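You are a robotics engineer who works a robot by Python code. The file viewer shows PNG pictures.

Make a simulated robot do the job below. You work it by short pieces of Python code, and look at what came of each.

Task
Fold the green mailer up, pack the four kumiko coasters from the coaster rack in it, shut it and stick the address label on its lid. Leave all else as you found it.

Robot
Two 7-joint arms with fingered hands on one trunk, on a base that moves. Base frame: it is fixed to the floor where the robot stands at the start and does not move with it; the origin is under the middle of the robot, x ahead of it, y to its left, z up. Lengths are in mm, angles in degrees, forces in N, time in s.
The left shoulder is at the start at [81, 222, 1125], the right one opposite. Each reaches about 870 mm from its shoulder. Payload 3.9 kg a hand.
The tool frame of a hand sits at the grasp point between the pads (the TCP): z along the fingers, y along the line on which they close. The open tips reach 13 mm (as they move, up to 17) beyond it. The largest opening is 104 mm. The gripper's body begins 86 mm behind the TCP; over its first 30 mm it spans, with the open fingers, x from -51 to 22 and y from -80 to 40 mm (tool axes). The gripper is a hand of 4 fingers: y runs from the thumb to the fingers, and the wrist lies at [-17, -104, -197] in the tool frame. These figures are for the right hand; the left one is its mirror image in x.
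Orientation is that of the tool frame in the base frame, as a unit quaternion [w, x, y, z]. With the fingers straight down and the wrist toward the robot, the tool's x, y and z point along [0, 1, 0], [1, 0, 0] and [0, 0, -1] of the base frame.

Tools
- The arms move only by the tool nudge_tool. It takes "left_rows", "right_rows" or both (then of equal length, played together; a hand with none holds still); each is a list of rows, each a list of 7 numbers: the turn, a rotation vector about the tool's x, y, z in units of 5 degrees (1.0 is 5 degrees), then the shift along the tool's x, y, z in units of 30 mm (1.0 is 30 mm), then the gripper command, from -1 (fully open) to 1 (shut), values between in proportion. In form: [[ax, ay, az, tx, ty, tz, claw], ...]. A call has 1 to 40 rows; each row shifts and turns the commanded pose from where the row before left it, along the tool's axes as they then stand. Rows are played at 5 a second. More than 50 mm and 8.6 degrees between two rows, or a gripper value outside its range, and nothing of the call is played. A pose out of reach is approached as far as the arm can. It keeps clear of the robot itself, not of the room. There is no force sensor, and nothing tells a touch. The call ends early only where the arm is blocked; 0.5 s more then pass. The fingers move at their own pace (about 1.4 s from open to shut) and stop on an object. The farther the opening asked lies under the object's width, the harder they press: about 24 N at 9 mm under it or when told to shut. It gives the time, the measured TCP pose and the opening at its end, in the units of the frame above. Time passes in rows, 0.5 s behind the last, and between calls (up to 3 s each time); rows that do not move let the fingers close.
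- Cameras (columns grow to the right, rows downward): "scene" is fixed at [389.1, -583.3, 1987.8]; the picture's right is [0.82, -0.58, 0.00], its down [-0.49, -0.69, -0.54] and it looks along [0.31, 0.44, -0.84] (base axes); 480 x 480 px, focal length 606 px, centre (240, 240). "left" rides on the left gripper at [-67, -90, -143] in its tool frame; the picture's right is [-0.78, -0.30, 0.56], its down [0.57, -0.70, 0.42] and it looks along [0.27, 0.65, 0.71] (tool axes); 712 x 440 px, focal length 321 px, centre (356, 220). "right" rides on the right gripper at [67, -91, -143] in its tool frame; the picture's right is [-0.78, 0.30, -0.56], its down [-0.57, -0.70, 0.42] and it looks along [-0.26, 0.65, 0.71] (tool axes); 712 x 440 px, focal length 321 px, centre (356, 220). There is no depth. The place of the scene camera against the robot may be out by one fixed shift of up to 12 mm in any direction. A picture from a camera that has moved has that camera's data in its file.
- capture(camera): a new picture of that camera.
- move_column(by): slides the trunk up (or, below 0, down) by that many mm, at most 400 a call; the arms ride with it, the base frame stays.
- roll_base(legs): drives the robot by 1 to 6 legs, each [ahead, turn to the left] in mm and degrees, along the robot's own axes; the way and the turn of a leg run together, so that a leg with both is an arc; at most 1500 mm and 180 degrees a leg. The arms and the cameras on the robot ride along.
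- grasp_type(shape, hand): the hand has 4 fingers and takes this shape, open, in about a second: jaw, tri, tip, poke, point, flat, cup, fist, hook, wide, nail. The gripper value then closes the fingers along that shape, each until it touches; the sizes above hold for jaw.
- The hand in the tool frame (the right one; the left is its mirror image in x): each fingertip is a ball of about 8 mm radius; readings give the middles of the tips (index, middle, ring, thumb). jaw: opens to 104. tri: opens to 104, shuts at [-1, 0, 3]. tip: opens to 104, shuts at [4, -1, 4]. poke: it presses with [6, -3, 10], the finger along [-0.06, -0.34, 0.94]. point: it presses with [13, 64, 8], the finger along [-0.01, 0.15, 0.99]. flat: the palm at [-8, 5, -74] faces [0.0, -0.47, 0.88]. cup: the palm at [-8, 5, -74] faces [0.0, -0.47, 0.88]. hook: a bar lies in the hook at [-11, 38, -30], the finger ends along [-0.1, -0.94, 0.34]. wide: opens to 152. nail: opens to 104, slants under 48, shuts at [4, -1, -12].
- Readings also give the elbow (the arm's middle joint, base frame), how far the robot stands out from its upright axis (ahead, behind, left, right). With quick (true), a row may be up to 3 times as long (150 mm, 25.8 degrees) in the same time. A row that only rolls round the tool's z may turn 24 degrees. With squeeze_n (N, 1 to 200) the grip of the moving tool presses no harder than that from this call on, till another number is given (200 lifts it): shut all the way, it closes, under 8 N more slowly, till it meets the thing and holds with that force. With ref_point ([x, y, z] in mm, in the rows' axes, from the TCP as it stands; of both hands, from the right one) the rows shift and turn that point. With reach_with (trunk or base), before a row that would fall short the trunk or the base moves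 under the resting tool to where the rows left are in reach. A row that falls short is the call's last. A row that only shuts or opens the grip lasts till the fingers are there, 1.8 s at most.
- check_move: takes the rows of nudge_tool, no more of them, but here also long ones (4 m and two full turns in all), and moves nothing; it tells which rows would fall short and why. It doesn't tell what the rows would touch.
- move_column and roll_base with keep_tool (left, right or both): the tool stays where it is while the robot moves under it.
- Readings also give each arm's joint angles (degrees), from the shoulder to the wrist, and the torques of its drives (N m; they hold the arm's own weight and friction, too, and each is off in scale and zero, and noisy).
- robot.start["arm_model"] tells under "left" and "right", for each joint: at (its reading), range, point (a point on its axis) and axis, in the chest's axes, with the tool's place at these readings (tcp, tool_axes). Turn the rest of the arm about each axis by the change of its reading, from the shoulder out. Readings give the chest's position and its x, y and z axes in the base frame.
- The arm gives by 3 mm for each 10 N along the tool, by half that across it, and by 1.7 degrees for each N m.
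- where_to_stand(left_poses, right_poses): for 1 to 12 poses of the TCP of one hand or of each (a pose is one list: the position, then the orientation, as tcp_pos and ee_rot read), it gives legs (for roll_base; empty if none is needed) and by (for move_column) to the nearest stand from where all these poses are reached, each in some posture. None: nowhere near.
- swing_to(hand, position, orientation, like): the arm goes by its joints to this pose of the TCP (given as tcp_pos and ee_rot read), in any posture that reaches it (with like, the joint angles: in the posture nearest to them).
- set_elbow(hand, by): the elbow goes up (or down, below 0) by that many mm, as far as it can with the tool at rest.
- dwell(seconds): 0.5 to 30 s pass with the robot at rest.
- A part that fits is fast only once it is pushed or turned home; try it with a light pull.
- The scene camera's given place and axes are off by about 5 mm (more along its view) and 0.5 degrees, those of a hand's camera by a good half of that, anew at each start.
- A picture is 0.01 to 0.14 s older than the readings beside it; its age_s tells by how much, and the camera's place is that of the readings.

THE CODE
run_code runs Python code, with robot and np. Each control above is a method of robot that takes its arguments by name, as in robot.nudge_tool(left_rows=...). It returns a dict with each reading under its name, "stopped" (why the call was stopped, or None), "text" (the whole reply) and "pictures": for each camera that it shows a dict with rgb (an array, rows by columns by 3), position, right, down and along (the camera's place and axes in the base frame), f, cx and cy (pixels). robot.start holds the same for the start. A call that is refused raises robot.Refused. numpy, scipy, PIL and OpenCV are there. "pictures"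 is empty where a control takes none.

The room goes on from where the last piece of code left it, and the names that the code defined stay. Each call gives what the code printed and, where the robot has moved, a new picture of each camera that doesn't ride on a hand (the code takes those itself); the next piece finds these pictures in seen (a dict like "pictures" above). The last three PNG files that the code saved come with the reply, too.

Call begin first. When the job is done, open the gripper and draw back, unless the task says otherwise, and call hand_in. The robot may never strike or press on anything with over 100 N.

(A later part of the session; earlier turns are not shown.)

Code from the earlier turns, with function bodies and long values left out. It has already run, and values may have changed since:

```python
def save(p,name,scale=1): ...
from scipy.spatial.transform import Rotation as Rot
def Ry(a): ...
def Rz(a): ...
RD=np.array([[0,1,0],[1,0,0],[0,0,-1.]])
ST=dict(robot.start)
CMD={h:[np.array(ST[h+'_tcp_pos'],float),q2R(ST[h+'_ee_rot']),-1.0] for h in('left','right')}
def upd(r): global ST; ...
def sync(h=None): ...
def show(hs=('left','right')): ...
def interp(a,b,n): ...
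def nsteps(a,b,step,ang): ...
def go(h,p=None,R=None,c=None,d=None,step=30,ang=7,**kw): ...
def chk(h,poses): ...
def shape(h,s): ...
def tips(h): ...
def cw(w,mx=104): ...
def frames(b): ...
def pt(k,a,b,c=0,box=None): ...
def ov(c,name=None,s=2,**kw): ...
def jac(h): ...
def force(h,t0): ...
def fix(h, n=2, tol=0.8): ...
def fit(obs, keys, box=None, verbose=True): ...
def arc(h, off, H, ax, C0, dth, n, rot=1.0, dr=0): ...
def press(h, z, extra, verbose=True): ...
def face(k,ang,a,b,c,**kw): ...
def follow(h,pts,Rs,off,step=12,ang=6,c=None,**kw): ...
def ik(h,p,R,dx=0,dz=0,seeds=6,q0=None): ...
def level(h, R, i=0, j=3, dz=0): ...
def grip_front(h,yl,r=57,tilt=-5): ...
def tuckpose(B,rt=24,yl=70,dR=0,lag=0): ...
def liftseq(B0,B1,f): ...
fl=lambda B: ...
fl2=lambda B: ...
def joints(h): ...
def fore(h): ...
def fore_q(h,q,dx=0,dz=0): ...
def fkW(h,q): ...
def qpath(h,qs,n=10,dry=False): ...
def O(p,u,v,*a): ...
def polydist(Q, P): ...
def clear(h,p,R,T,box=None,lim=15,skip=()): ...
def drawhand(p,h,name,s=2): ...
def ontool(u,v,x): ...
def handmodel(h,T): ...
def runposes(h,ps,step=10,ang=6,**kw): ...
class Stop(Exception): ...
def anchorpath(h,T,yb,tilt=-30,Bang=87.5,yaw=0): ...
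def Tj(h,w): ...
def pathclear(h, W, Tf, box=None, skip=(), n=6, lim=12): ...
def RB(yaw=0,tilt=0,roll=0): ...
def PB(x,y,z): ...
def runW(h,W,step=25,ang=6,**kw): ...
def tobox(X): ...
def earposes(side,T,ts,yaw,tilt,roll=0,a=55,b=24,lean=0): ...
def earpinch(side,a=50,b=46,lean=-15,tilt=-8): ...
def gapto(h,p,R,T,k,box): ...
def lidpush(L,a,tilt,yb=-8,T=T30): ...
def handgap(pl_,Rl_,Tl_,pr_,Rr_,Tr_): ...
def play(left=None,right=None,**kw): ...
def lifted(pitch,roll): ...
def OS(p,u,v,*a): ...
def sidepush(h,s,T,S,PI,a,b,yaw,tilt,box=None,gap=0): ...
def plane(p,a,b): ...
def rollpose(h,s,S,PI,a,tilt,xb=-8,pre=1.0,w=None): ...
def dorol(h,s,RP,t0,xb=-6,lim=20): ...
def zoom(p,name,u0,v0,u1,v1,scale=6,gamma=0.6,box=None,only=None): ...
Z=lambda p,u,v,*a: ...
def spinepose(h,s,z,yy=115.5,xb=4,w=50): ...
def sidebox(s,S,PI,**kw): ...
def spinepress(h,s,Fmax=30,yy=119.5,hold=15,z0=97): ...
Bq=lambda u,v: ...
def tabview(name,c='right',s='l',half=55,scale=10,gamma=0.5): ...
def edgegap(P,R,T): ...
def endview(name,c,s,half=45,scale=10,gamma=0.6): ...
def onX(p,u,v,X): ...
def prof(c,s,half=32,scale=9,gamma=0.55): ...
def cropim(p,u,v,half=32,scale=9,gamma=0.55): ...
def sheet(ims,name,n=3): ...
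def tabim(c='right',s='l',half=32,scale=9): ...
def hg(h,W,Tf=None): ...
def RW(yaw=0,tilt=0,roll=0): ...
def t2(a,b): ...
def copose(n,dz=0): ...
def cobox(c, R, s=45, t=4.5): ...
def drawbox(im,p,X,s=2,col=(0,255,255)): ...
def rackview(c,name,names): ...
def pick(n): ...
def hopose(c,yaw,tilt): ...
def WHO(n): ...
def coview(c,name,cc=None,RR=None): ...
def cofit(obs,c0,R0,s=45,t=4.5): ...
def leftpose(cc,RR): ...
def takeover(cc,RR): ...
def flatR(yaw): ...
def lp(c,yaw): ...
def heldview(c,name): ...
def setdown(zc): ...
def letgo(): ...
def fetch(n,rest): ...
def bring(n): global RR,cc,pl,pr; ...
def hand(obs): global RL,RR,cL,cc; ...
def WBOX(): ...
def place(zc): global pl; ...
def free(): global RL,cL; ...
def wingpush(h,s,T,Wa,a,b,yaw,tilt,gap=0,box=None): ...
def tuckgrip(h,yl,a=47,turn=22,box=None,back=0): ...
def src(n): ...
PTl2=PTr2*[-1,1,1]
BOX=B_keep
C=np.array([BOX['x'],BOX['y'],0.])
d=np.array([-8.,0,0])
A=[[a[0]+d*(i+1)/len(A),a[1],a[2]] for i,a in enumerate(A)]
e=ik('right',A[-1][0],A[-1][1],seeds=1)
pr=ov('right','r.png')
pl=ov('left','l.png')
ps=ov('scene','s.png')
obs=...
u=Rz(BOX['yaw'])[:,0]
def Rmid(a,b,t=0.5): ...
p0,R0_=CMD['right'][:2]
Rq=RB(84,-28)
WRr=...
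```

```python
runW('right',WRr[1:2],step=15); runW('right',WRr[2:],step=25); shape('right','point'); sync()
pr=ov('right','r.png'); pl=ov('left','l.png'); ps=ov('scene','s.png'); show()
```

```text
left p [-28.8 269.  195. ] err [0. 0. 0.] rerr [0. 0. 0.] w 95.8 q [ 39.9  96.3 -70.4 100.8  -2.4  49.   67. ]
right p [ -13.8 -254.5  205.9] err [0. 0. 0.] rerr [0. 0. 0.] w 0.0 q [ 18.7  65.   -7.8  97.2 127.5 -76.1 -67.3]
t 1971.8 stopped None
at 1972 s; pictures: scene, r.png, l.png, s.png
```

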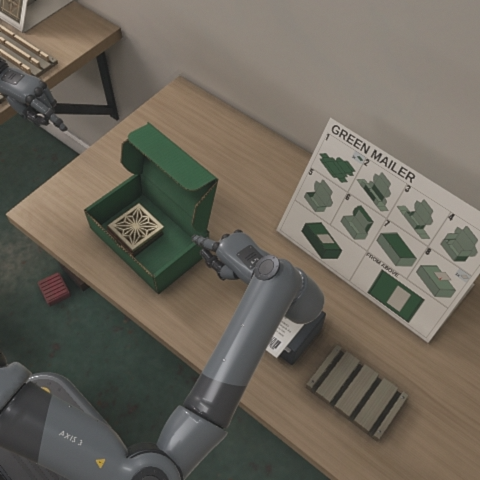

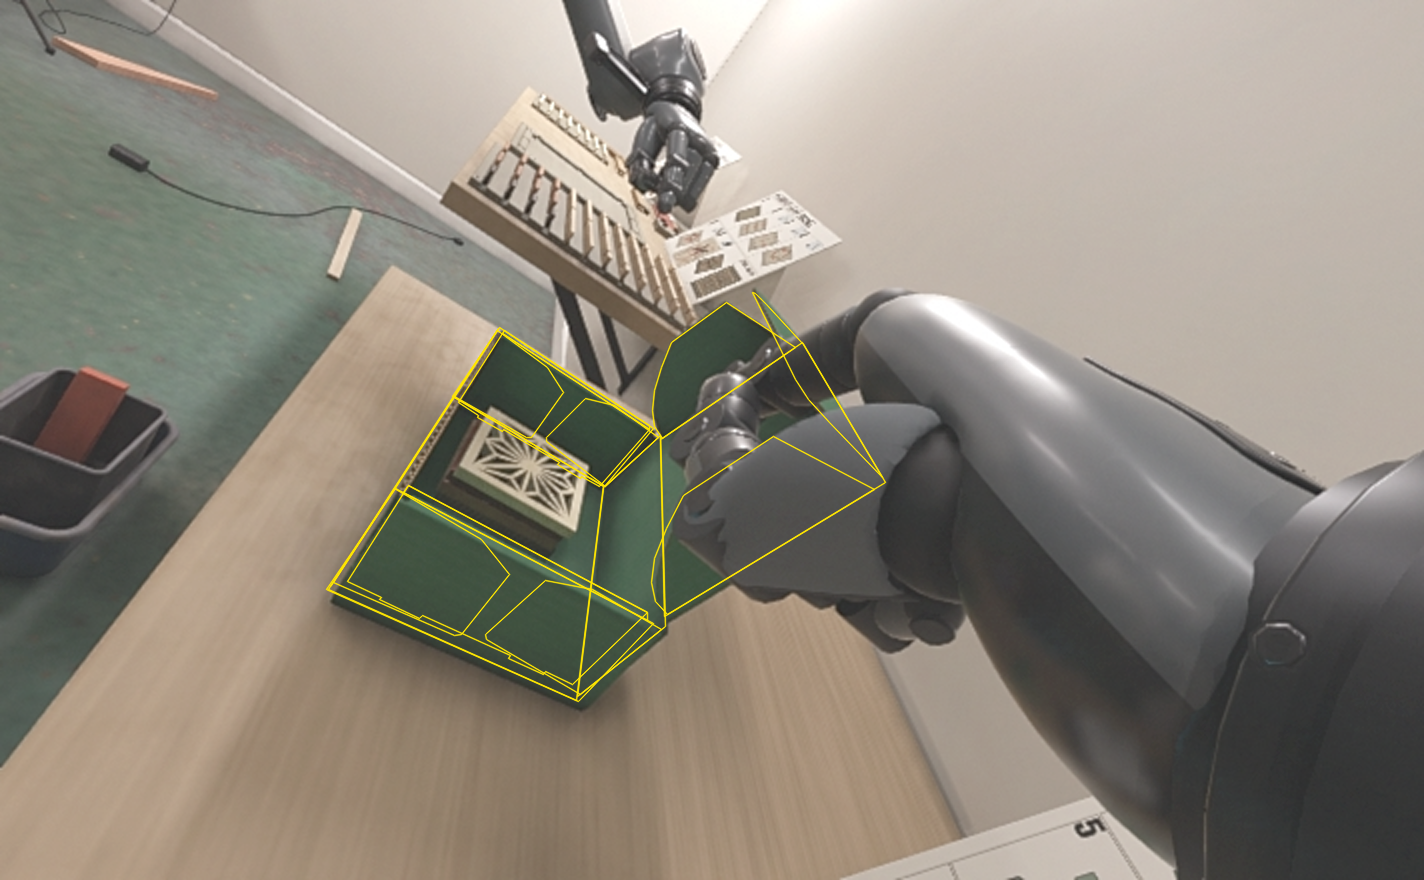

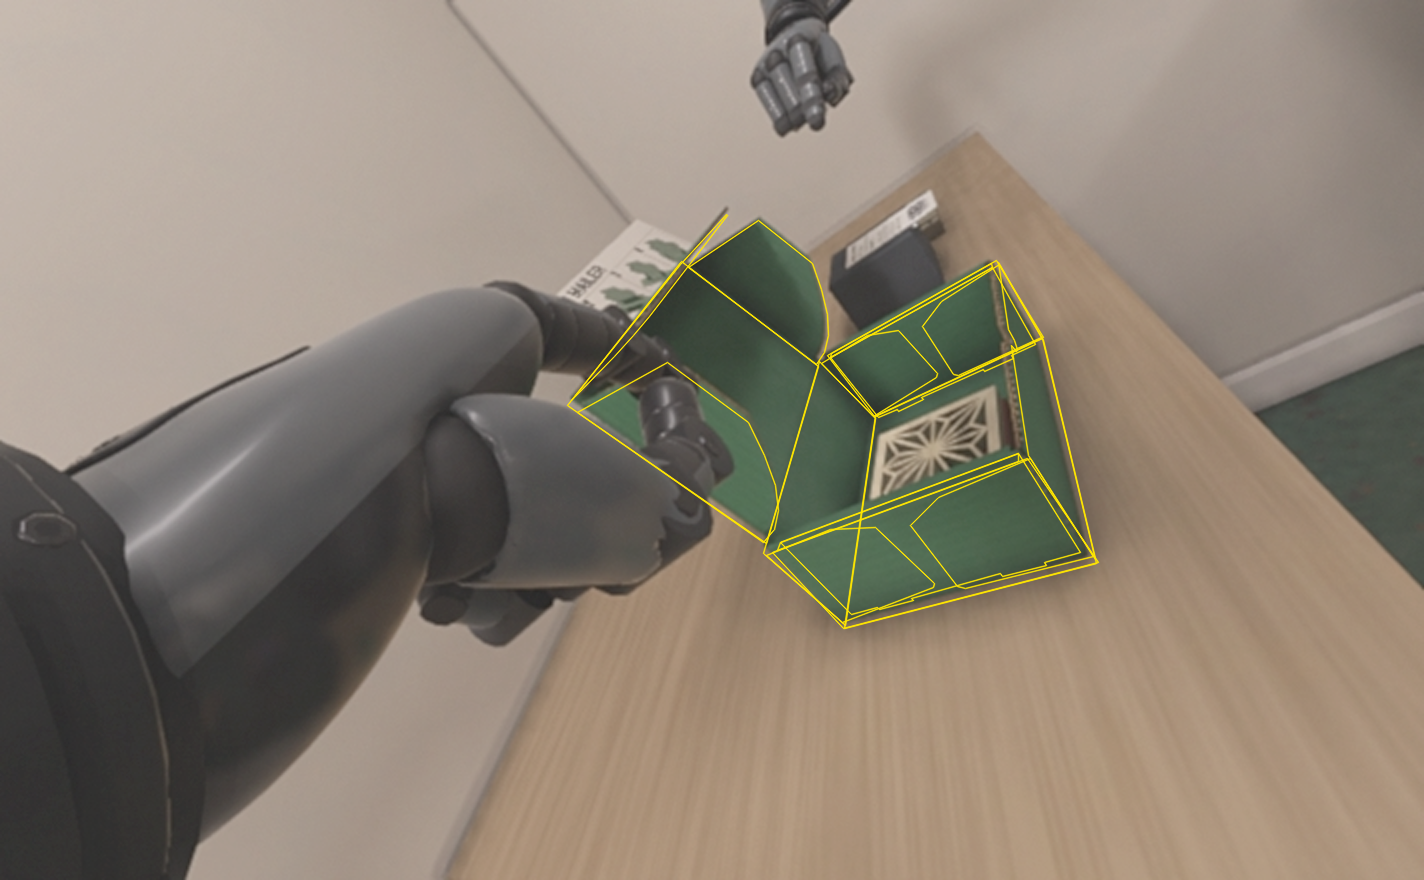

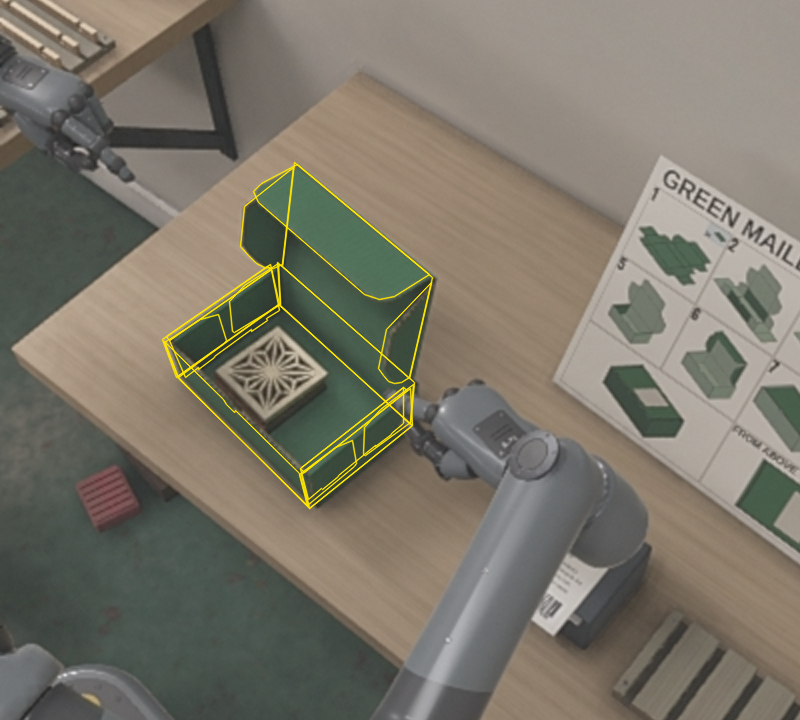

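```python
obs=[O(pl,1087,562,'floor',-78,122.2,-1.4),O(pl,845,624,'floor',78,122.2,-1.4),O(pl,1015,450,'F',76.5,-120.8),O(pl,575,398,'L',150.7,109.7,-1.4),O(pl,759,217,'Wr',67.5,118.5),O(pl,816,262,'Wr',67.5,63),O(pl,727,208,'T',69.5,-86),O(pl,994,259,'F',76.5,120.8),
O(pr,331,603,'floor',-78,-122.2,-1.4),O(pr,583,710,'floor',78,-122.2,-1.4),O(pr,400,497,'F',76.5,120.8),O(pr,500,330,'F',76.5,-120.8),O(pr,727,304,'Wl',67.5,-118.5),O(pr,673,343,'Wl',67.5,-63),O(pr,755,293,'T',69.5,86),
OS(ps,435,281,'L',150.7,-109.7,-1.4),OS(ps,294,164,'L',150.7,109.7,-1.4),OS(ps,419,426,'floor',78,-122.2,-1.4),OS(ps,243,205,'Wl',67.5,-118.5),OS(ps,391,333,'Wr',67.5,118.5)]
BOX.update(fit(obs,['x','y','z','yaw','B','L','Wl','Wr','T']))
u=Rz(BOX['yaw'])[:,0]; v=Rz(BOX['yaw'])[:,1]
PTr3=np.array(ST['right_fingertips']); print(PTr3)
def lidstate(th,pitch,**kw):
    # lid angle th, tuck direction 'pitch' degrees above the horizontal
    Bv=float(np.interp(th,[80,105],[BOX['B'],88])); return dict(BOX,B=Bv,L=th-Bv,T=180-pitch-th,**kw)
for th,pi_ in [(77,8),(90,-2),(100,-6),(110,-8),(120,-8),(130,-8),(137,-8)]:
    bx=lidstate(th,pi_,Wr=91); g=tuckgrip('left',15,a=45,turn=22,box=bx); e=ik('left',g[0],g[1],seeds=1,q0=[-8,0,-27,112,20,15,-20])
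    q=wingpush('right','r',PTr3,91,36,112,84,-32,box=bx); e2=ik('right',q[0],q[1],seeds=1)
    print(th,'T',bx['T'],g[0].round(),e[0],e[1].round(),e[2],[x.round() for x in fore_q('left',e[1])],clear('left',g[0],g[1],Tj('left',3),box=bx,skip=('T',)))
    print('      R',q[0].round(),e2[0],e2[2],fore_q('right',e2[1])[0].round(),clear('right',q[0],q[1],PTr3,box=bx,skip=('Wr',)),handgap(g[0],g[1],Tj('left',3),q[0],q[1],PTr3))
```

```text
{'x': -4.2, 'y': -7.7, 'z': 0.4, 'yaw': -1.2, 'B': 84.7, 'L': -8.8, 'Wl': 87.8, 'Wr': 81.6, 'T': 95.8} res [ 1.5 -1.3 -2.9  0.8  2.   1.9 -3.4 -0.3  0.9 -0.2 -1.5 -0.8  0.7  0.2 -1.2  0.7 -1.8 -0.5  0.   2.  -0.4  0.8  1.3  1.  -0.4 -1.4 -0.6 -0.3 -0.4 -1.4  0.8
 -1.3  1.7 -0.5  0.4  0.4  0.2  0.9 -0.7  0.3]
[[ 13.1  62.1   0.9]
 [-11.2  -8.3 -51.4]
 [-29.8  -9.8 -59.1]
 [ 19.8  32.3 -25.7]]
77 T 95 [ 66.   7. 230.] 0.0 [ -2.   2. -30. 105.  23.  19. -22.] 24.8 [array([-153.,   53.,  174.]), array([-449.,  219.,  130.])] {}
      R [  73. -182.  162.] 0.0 40.7 [  50. -352.  329.] {} 118
90 T 92 [ 30.   8. 225.] 0.0 [ -3.   6. -34. 101.  17.  35. -18.] 29.3 [array([-174.,   51.,  129.]), array([-460.,  240.,  130.])] {}
      R [  45. -182.  157.] 0.0 42.7 [  20. -352.  323.] {} 119
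100 T 86 [  3.   8. 220.] 0.0 [ -6.   8. -36. 101.  15.  42. -18.] 31.2 [array([-195.,   52.,  110.]), array([-474.,  248.,  130.])] {}
      R [  25. -181.  149.] 0.0 42.9 [  -0. -351.  315.] {} 120
110 T 78 [-23.   9. 212.] 0.0 [ -9.  10. -38. 101.  13.  47. -19.] 32.5 [array([-217.,   53.,   95.]), array([-491.,  254.,  132.])] {}
      R [   7. -181.  138.] 0.0 42.9 [ -18. -351.  304.] {} 122
120 T 68 [-47.   9. 201.] 0.0 [-12.  11. -40. 103.  12.  49. -19.] 33.6 [array([-241.,   53.,   84.]), array([-510.,  259.,  134.])] {}
      R [  -8. -181.  124.] 0.0 43.0 [ -32. -351.  291.] {} 125
130 T 58 [-68.  10. 186.] 0.0 [-15.  12. -41. 102.  11.  52. -20.] 34.6 [array([-262.,   54.,   69.]), array([-525.,  262.,  137.])] {}
      R [ -21. -180.  108.] 0.0 43.2 [ -42. -350.  275.] {} 127
137 T 51 [-81.  10. 173.] 0.0 [-17.  12. -42. 101.  10.  55. -20.] 35.1 [array([-276.,   55.,   57.]), array([-534.,  264.,  139.])] {'table': (4, 'wrist')}
      R [ -28. -180.   95.] 0.0 43.5 [ -48. -350.  262.] {} 129
at 1972 s; pictures: none, as the robot has not moved
```

```python
g=tuckgrip('left',15,a=45,turn=22); g[0]=g[0]+[0,0,0.5]
sync('left'); p0,R0_=CMD['left'][:2]
WL=[[p0,R0_,104],[np.array([-40,260,255.]),R0_,104],[np.array([-30,170,270.]),Rmid(R0_,g[1]),40],[g[0]-u*70+v*30+[0,0,12],g[1],40],[g[0],g[1],40]]
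pathclear('left',WL,lambda w:Tj('left',w)); print(hg('left',WL)); r=chk('left',[[q[0],q[1],cw(40)] for q in WL[1:]])
assert 'every row' in r['text']
runW('left',WL[1:2],step=25); shape('left','jaw'); runW('left',WL[2:4],step=25); fix('left'); show()
pl=ov('left','l.png')
```

```text
[-40. 260. 255.] {} ik 0.0 37.3 fore [-111.  457.  326.] elb [-411.  505.  484.]
[-30. 170. 270.] {} ik 0.0 5.9 fore [-217.  298.  303.] elb [-437.  512.  454.]
[ -0.  38. 242.] {} ik 0.0 16.4 fore [-222.  118.  213.] elb [-394.  414.  211.]
[ 69.   7. 230.] {} ik 0.0 33.9 fore [-154.   74.  195.] elb [-417.  287.  140.]
[390, 335, 214, 200]
every row is in reach
left fingertips at the last pose, as now bent (base frame): [[739.0, 168.0, 1093.0], [680.0, 201.0, 1030.0], [678.0, 221.0, 1026.0], [708.0, 167.0, 1064.0]]
left p [ -1.5  37.  240.8] err [-1.2 -1.4 -1.1] rerr [-0.3  0.3 -0.1] w 40.2 q [ 32.7  56.7 -71.  128.3 100.3  66.2 -60.3]
right p [ -14.4 -255.9  206.6] err [-0.6 -1.3  0.7] rerr [0. 0. 0.] w 0.0 q [ 18.7  65.3  -8.2  97.2 127.9 -75.8 -67.6]
t 1978.0 stopped None
at 1978 s; pictures: scene, l.png
```

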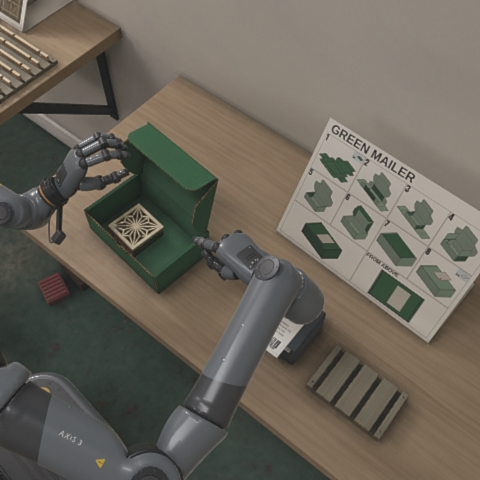

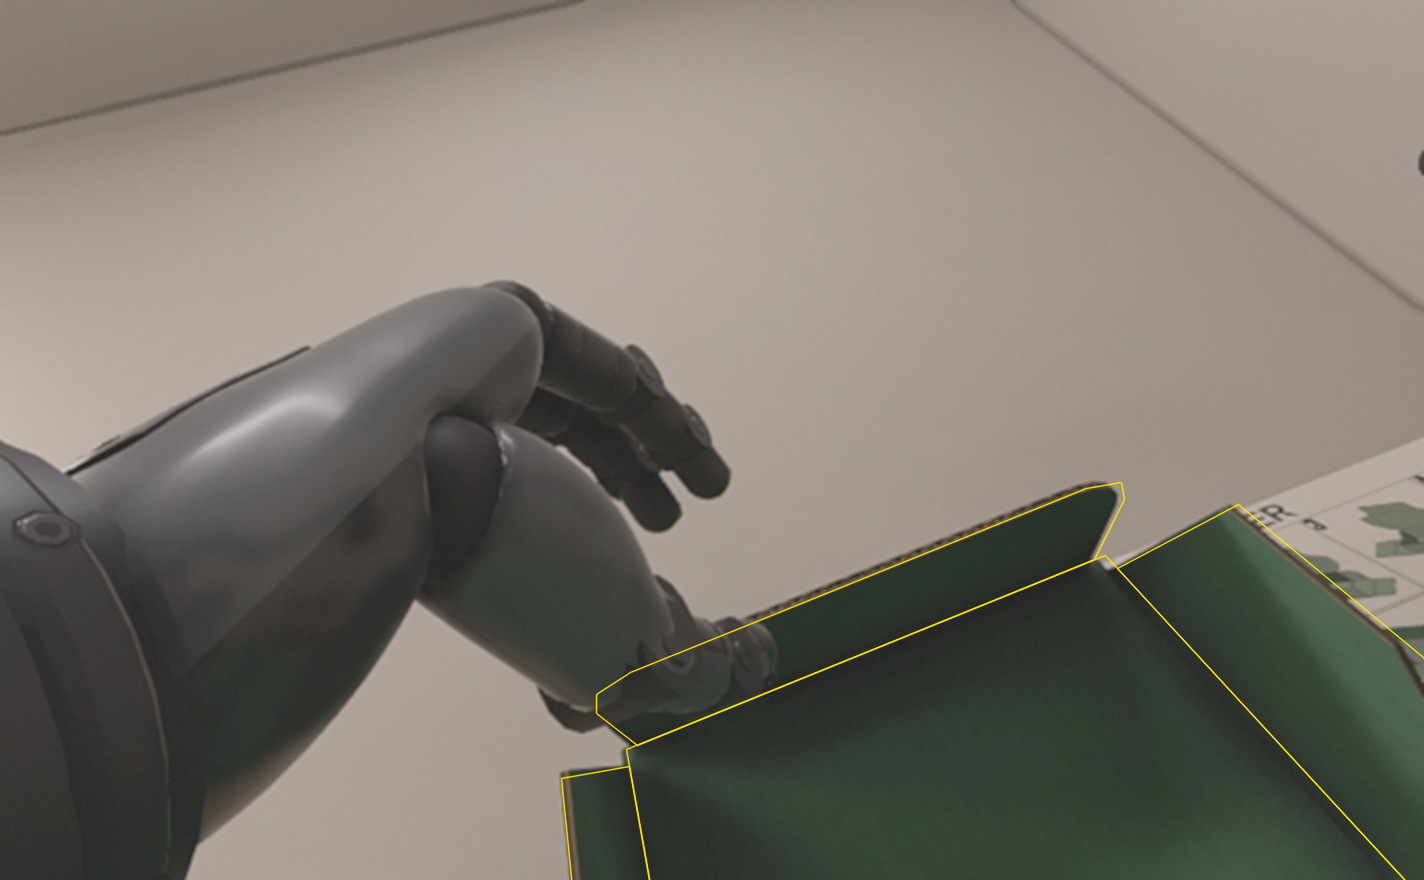

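```python
runW('left',[[g[0],g[1],40]],step=12); fix('left'); go('left',c=1,squeeze_n=24); upd(robot.dwell(seconds=0.5))
f=frames(BOX)['T']; print('tips in T frame',((tips('left')-f[:3,3])@f[:3,:3]).round(1))
TH_=[(76,8),(83,2),(90,-3),(97,-6),(104,-7),(110,-7),(116,-7),(122,-7),(128,-6),(134,-5)]
def lidposes(TH_,Wr=92):
    out=[]
    for th,pi_ in TH_:
        bx=lidstate(th,pi_,Wr=Wr); gg=tuckgrip('left',15,a=45,turn=22,box=bx); q=wingpush('right','r',PTr3,Wr,38,110,84,-32,box=bx)
        out.append(([gg[0],gg[1],1.0],[q[0],q[1],-1.0],bx))
    return out
LPs=lidposes(TH_)
r=chk('left',[x[0] for x in LPs]); r=chk('right',[x[1] for x in LPs])
for x in LPs[::3]:
    e=ik('left',x[0][0],x[0][1],seeds=1); print(e[1].round(),e[2],[y.round() for y in fore_q('left',e[1])])
q=wingpush('right','r',PTr3,80,38,110,84,-32,gap=8)
W=[[CMD['right'][0],CMD['right'][1],104],[q[0]-v*25,q[1],104],[q[0],q[1],104]]
pathclear('right',W,lambda w:PTr3)
runposes('right',W[1:],step=15); fix('right')
pr=ov('right','r.png'); pl=ov('left','l.png'); show()
```

```text
tips in T frame [[47.3  8.7 -5.5]
 [41.7 25.7 -6.8]
 [36.2 44.5 -7.1]
 [44.8 16.5  7.8]]
every row is in reach
left fingertips at the last pose, as now bent (base frame): [[594.0, 146.0, 987.0], [596.0, 164.0, 988.0], [598.0, 183.0, 989.0], [595.0, 155.0, 974.0]]
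every row is in reach
right fingertips at the last pose, as now bent (base frame): [[659.0, 29.0, 928.0], [687.0, -57.0, 942.0], [706.0, -62.0, 945.0], [654.0, -12.0, 937.0]]
[ 39.  46. -70. 112. 102.  62. -57.] 31.6 [array([-154.,   81.,  197.]), array([-278.,  392.,  266.])]
[ 35.  44. -78. 110.  81.  75. -54.] 34.2 [array([-197.,   80.,  134.]), array([-293.,  388.,  247.])]
[ 30.  45. -81. 114.  74.  78. -57.] 30.5 [array([-244.,   83.,  117.]), array([-316.,  396.,  235.])]
[ 26.  45. -84. 115.  71.  80. -59.] 28.8 [array([-286.,   86.,  100.]), array([-337.,  400.,  225.])]
[  76. -222.  160.] {} ik 0.0 35.3 fore [  56. -392.  327.] elb [-283. -414.  291.]
[  77. -197.  160.] {'Wr': (9, 'idx')} ik 0.0 39.9 fore [  56. -367.  327.] elb [-281. -415.  295.]
left p [ 68.1   7.5 230.7] err [-0.9  0.6  0.8] rerr [-0.3  0.1  0.2] w 0.0 q [ 38.9  46.4 -69.6 112.8 102.2  62.  -56.8]
right p [  76.4 -197.6  159.2] err [-0.2 -0.2 -1. ] rerr [-0.1 -0.3 -0.3] w 0.0 q [ 35.9  48.2 -19.3  74.9 119.7 -76.1 -73.9]
t 1986.4 stopped None
at 1986 s; pictures: scene, r.png, l.png
```

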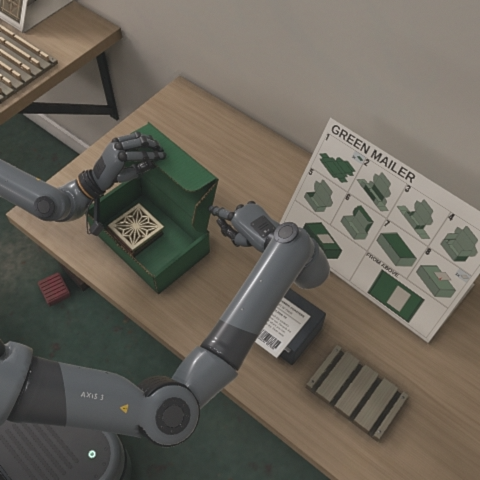

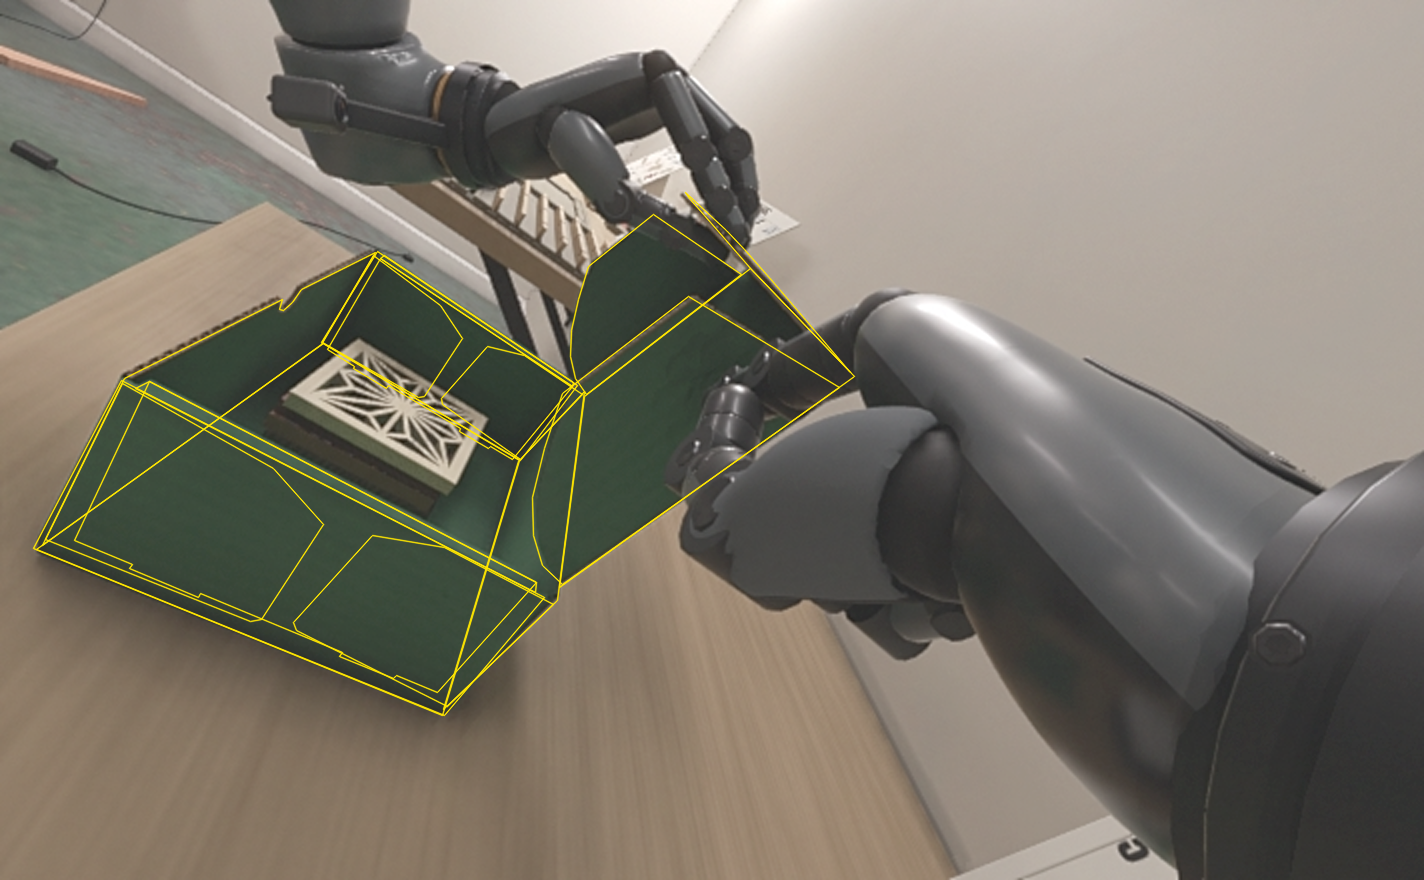

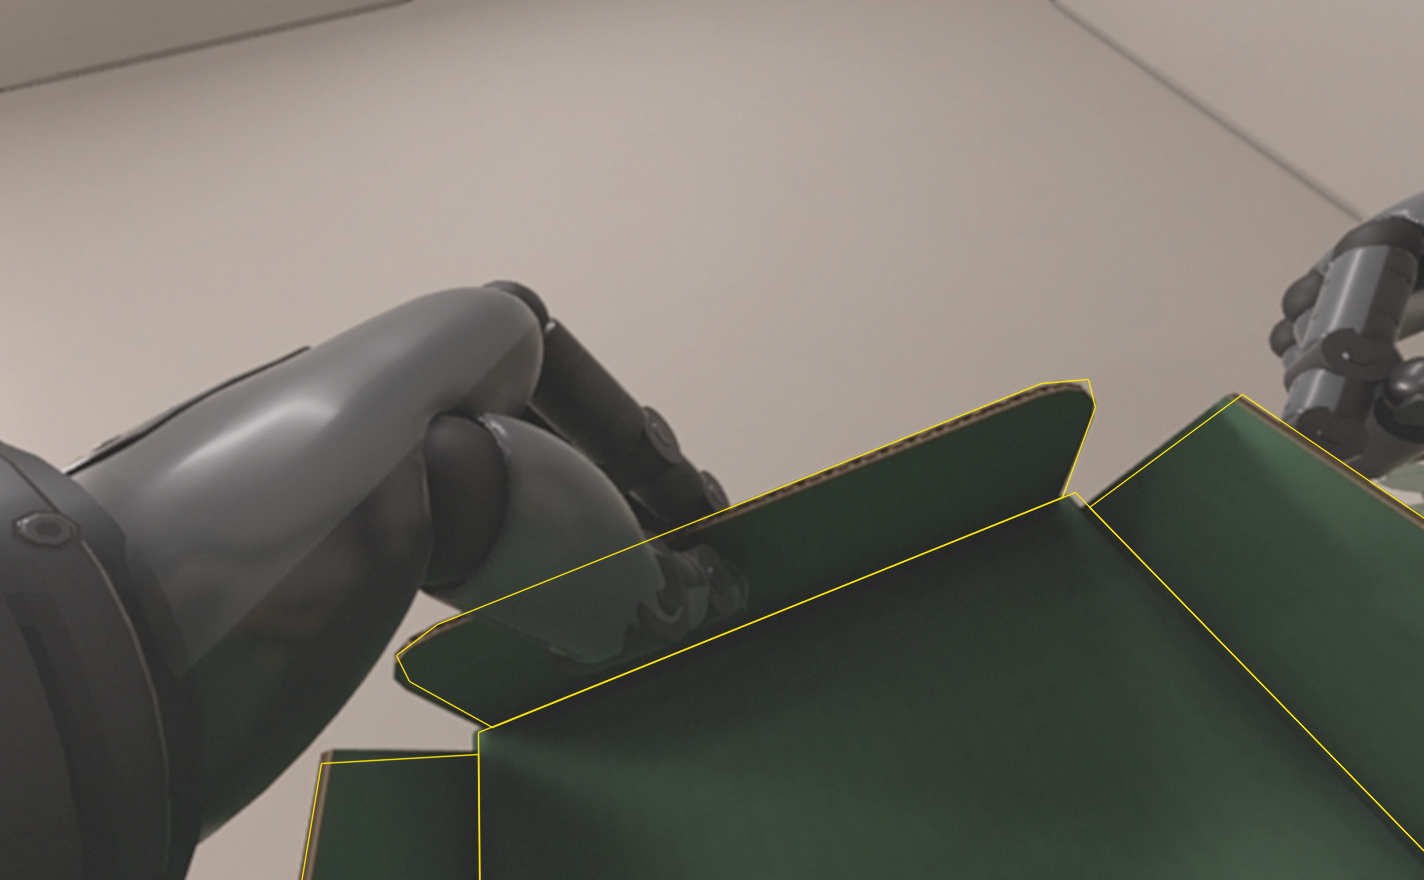

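```python
def both(Ls,step=6,ang=3,**kw):
    sl=[];sr=[];cl=CMD['left'];cr=CMD['right']
    for a,b_ in Ls:
        n=max(nsteps(cl,a,step,ang),nsteps(cr,b_,step,ang)); sl+=interp(cl,a,n); sr+=interp(cr,b_,n); cl=a;cr=b_
    return play(left=sl,right=sr,**kw)
L1=lidposes(TH_[:4],Wr=77)
both([(x[0],x[1]) for x in L1])
bx=dict(L1[-1][2],Wr=82)
pr=ov('right','r.png',box=bx); pl=ov('left','l.png',box=bx); show()
```

```text
left p [ 11.5   9.4 223.1] err [0.4 1.3 2. ] rerr [-0.2 -0.1 -0.2] w 0.0 q [ 35.   44.4 -77.4 110.   80.3  74.5 -53.7]
right p [  31.6 -189.2  151. ] err [-0.5  1.2  0.7] rerr [-0.1 -0.3 -0.3] w 0.0 q [ 26.   52.1 -16.8  88.4 120.5 -71.5 -71.2]
t 1989.8 stopped None
at 1990 s; pictures: scene, r.png, l.png
```

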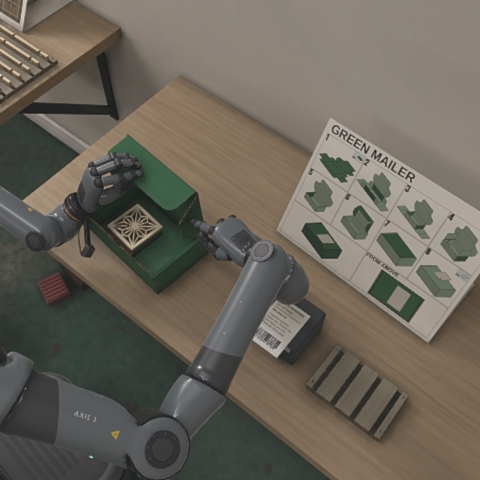

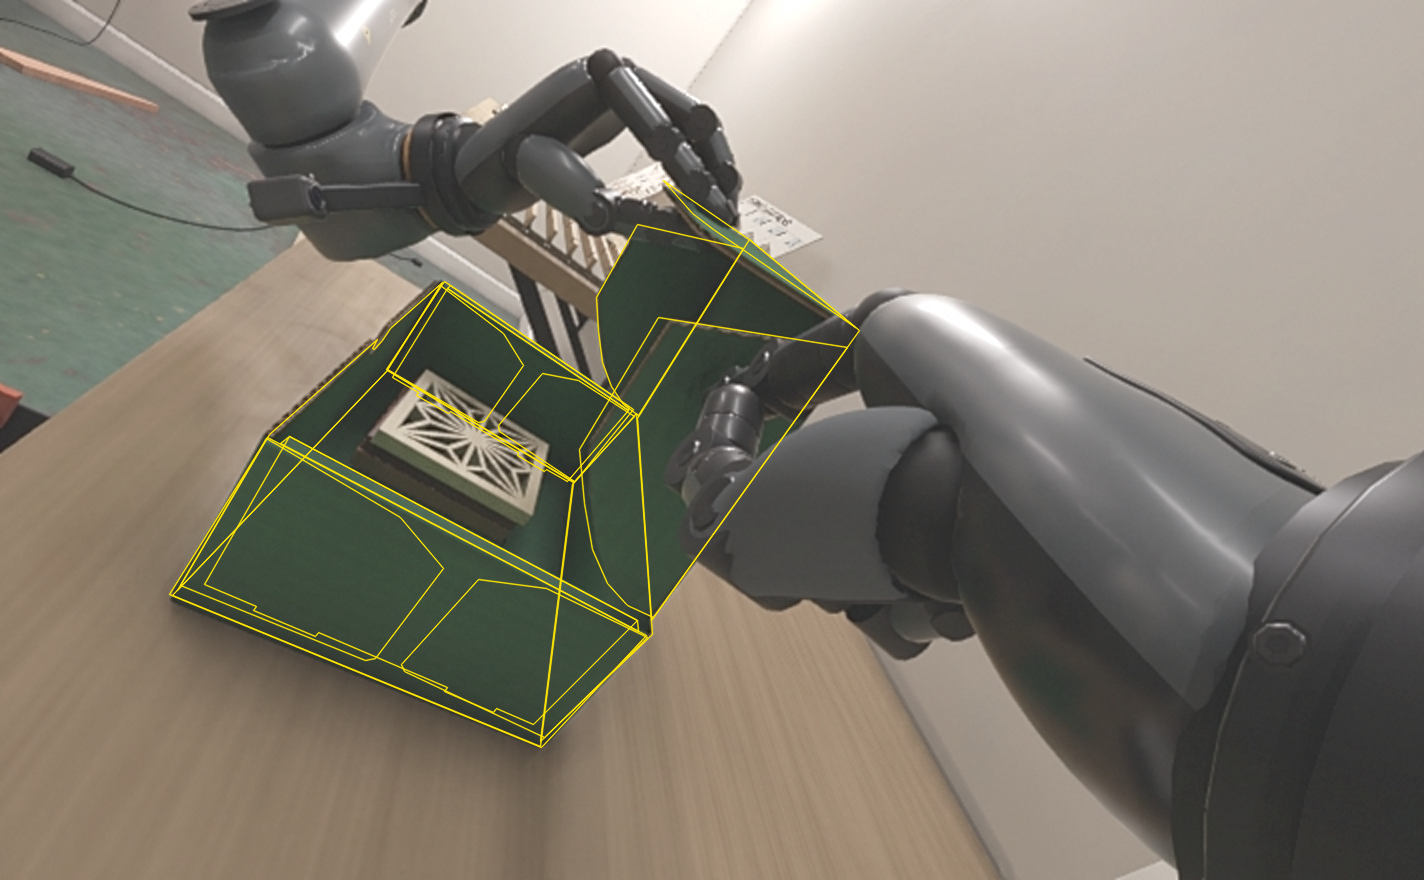

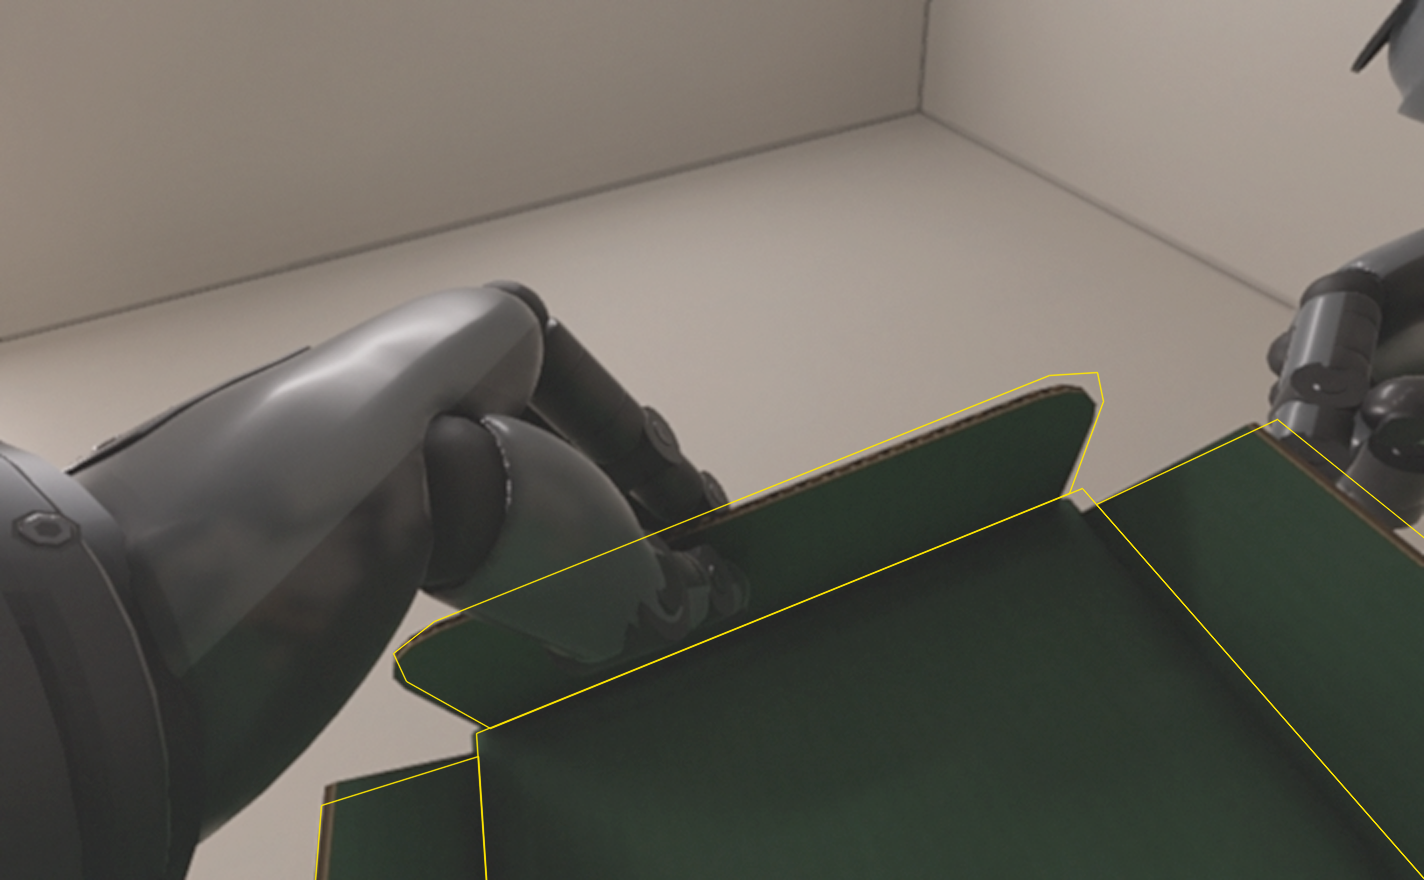

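```python
L2=lidposes(TH_[3:7],Wr=94)
tl0=np.array(ST['left_joint torques'])
both([(x[0],x[1]) for x in L2],step=4)
bx=dict(L2[-1][2],Wr=92)
print('FL',force('left',tl0))
pr=ov('right','r.png',box=bx); pl=ov('left','l.png',box=bx); save(pr,'r0.png',2); show()
```

```text
FL [ 3.9 -0.1  2.8]
left p [-36.    9.6 208. ] err [1.6 0.5 1.7] rerr [ 0. -0.  0.] w 0.0 q [ 31.1  45.5 -81.2 113.8  75.1  78.2 -57. ]
right p [  -3.7 -176.8  126.6] err [ 0.2  1.9 -0.8] rerr [ 0.  -0.2 -0.5] w 96.1 q [ 18.9  53.8 -16.7  96.  120.6 -67.2 -72. ]
t 1993.4 stopped None
at 1993 s; pictures: scene, r.png, l.png, r0.png
```

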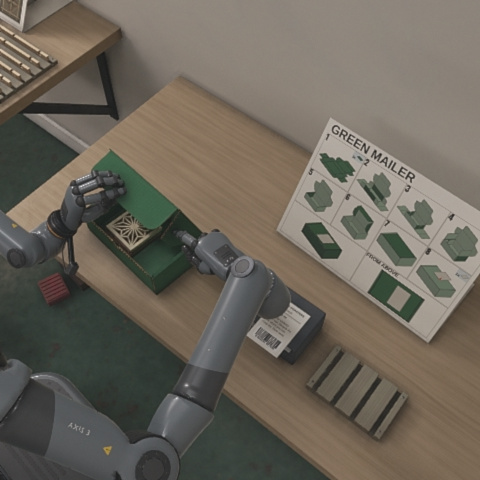

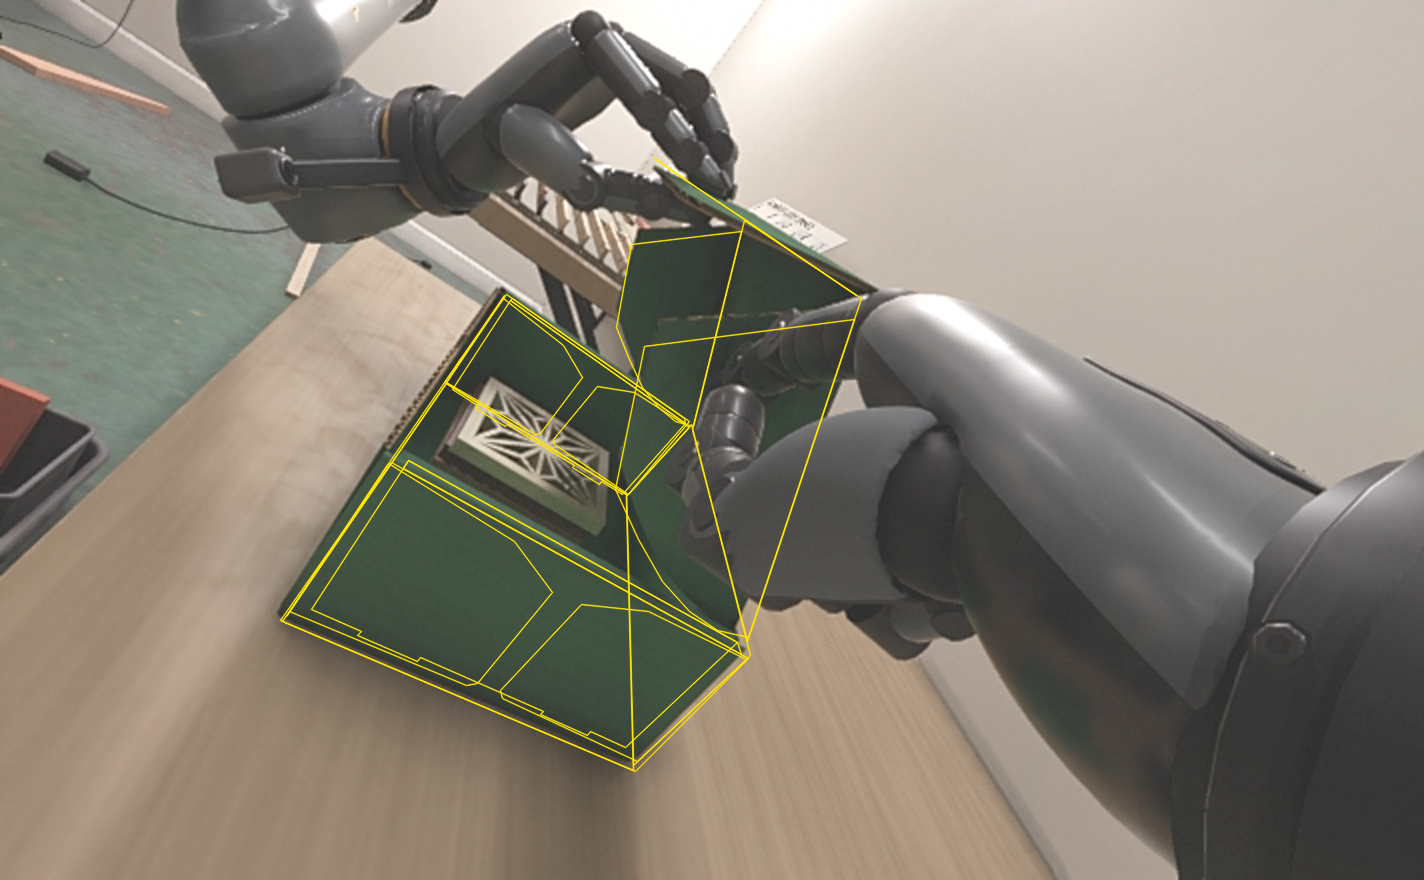

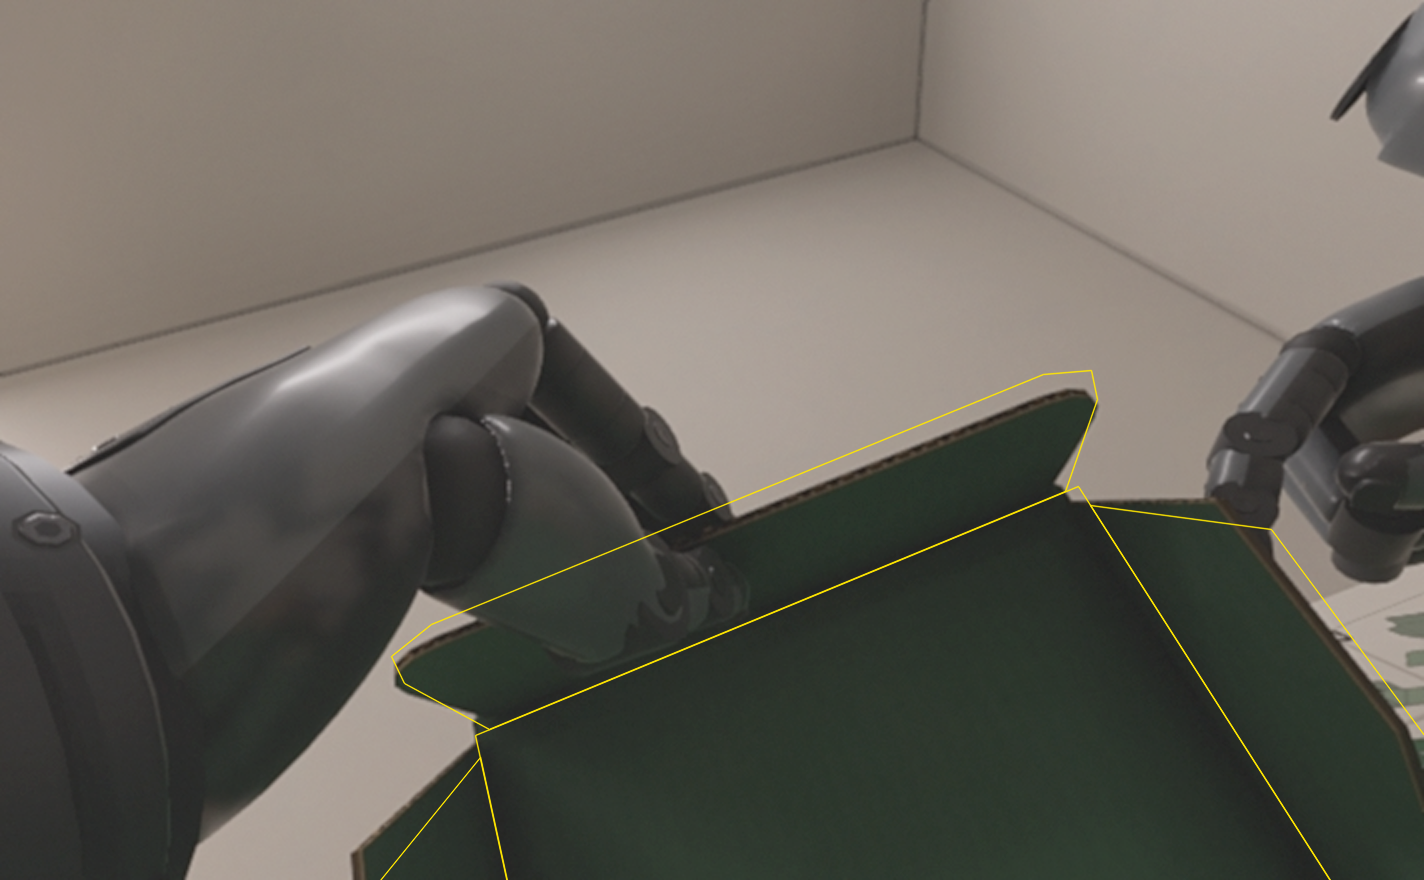

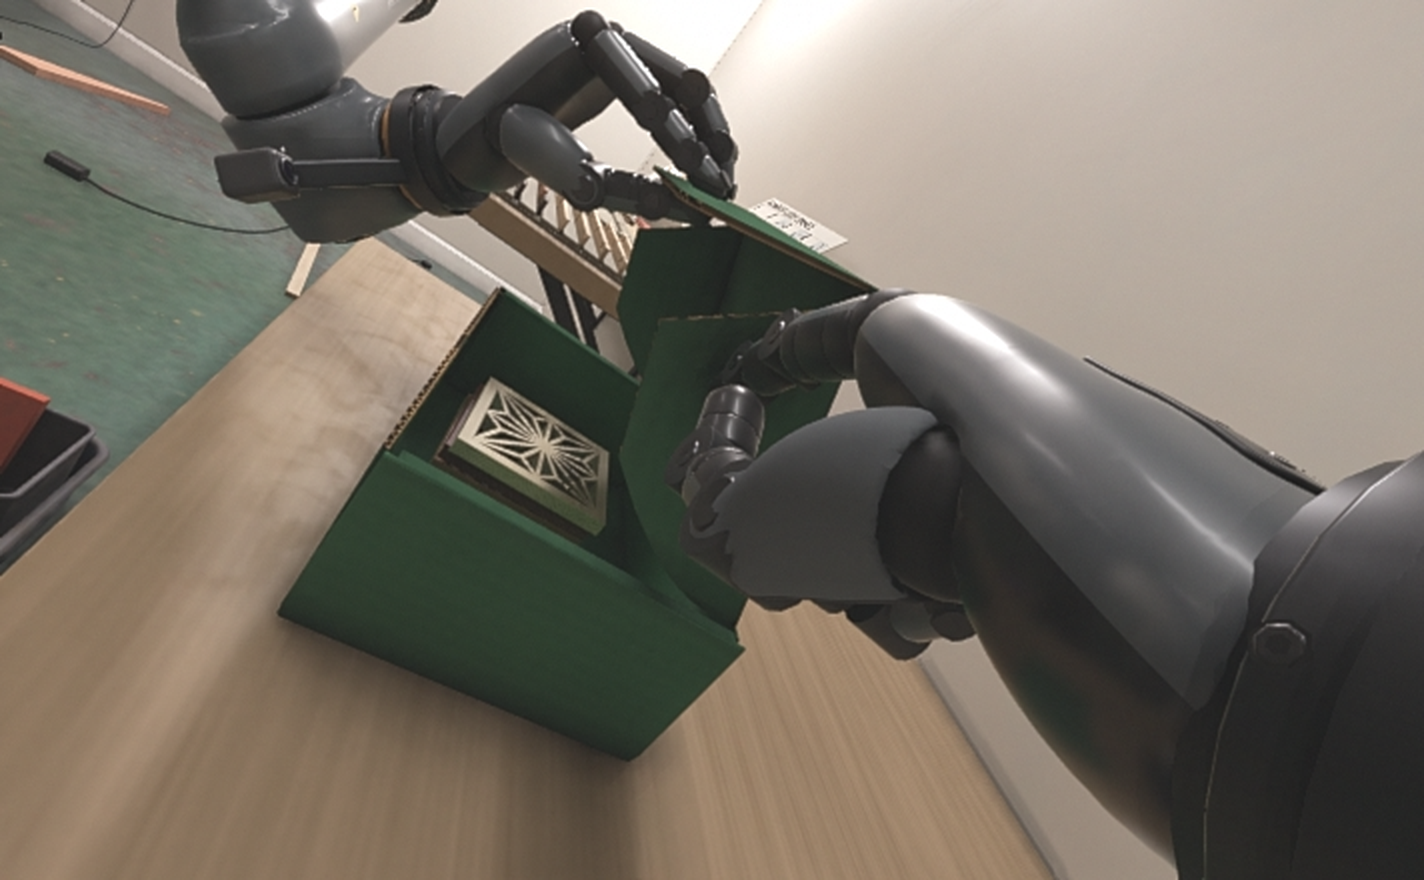

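```python
obs=[O(pr,279,611,'floor',-78,-122.2,-1.4),O(pr,630,758,'floor',78,-122.2,-1.4),O(pr,385,448,'F',76.5,120.8),O(pr,499,289,'F',76.5,-120.8),O(pr,637,229,'Wl',67.5,-118.5),O(pr,618,312,'Wl',67.5,-63),O(pr,659,320,'Wr',67.5,118.5),O(pr,620,457,'Wr',67.5,63),O(pr,745,648,'B',77.2,-120.8,-1.4),
O(pl,1062,488,'L',149.7,-109.7),O(pl,475,715,'L',149.7,109.7),O(pl,1220,503,'Wr',67.5,118.5),O(pl,1403,733,'Wr',67.5,63),O(pl,356,853,'Wl',67.5,-118.5),O(pl,1080,392,'T',66,-92),O(pl,397,675,'T',66,92)]
b=fit(obs,['x','y','z','yaw','B','L','Wl','Wr','T'],bx); print('theta',b['B']+b['L'])
f=frames(b)['T']; print('tips in T frame',((tips('left')-f[:3,3])@f[:3,:3]).round(1))
f=frames(b)['Wr']; print('tip in wing frame',((tips('right')[0]-f[:3,3])@f[:3,:3]).round(1))
```

```text
{'x': -8.2, 'y': -5.2, 'z': 3.8, 'yaw': -0.7, 'B': 91.0, 'L': 21.3, 'Wl': 90.8, 'Wr': 93.7, 'T': 86.5} res [-2.8  0.2  1.7  2.6  0.9 -0.2  1.5 -1.9 -0.1 -0.5 -1.1 -0.2 -0.  -2.4 -0.5  0.8  0.5 -2.1 -2.8 -5.  -3.2  1.1 -1.3 -2.3  2.5  5.   0.  -0.1 -2.4  4.4  5.2
 -2.5]
theta 112.3
tips in T frame [[45.1  6.9 -7.9]
 [39.3 22.8 -8. ]
 [35.7 42.4 -7.8]
 [46.1 12.8  5.5]]
tip in wing frame [ 38.1 103.3  -9.9]
at 1993 s; pictures: none, as the robot has not moved
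```

```python
BOX.update(b); BOX['z']=1.0
def lp2(th,Tt,ph,Wr=92,a=38,bb=112):
    bx=dict(BOX,B=90.5,L=th-90.5,T=Tt,Wr=Wr)
    Rh=Rz(BOX['yaw'])@Ry(-(180-ph-90))@RD@Ry(-22)
    P_=pt('T',45.5,13,-1,box=bx)-Rh@np.array([0,0,3.])
    q=wingpush('right','r',PTr3,Wr,a,bb,84,-32,box=bx)
    return ([P_,Rh,1.0],[q[0],q[1],-1.0],bx)
print(CMD['left'][0].round(1),lp2(112.3,86.5,-7)[0][0].round(1),CMD['right'][0].round(1),lp2(112.3,86.5,-7,93,38,105)[1][0].round(1))
L3=[lp2(118,83,-7,93,38,106),lp2(124,80,-7,93,37,108),lp2(130,77,-7,93,36,110),lp2(136,73,-7,92,34,112)]
for x in L3:
    e=ik('left',x[0][0],x[0][1],seeds=1); print(x[0][0].round(),e[2],fore_q('left',e[1])[0].round(),clear('left',x[0][0],x[0][1],Tj('left',3),box=x[2]),clear('right',x[1][0],x[1][1],PTr3,box=x[2],skip=('Wr',)))
```

```text
[-37.6   9.1 206.3] [-35.1   9.3 202.6] [  -3.9 -178.7  127.4] [  -2.3 -176.9  128.6]
[-48.   9. 195.] 31.3 [-255.   82.  106.] {'T': (-1, 'ring')} {}
[-61.  10. 184.] 31.8 [-268.   83.   95.] {'T': (-2, 'ring')} {}
[-72.  10. 173.] 32.2 [-279.   83.   84.] {'T': (-3, 'ring'), 'table': (7, 'wrist')} {}
[-83.  10. 161.] 30.8 [-290.   83.   72.] {'T': (-3, 'ring'), 'table': (-5, 'wrist')} {}
at 1993 s; pictures: none, as the robot has not moved
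```

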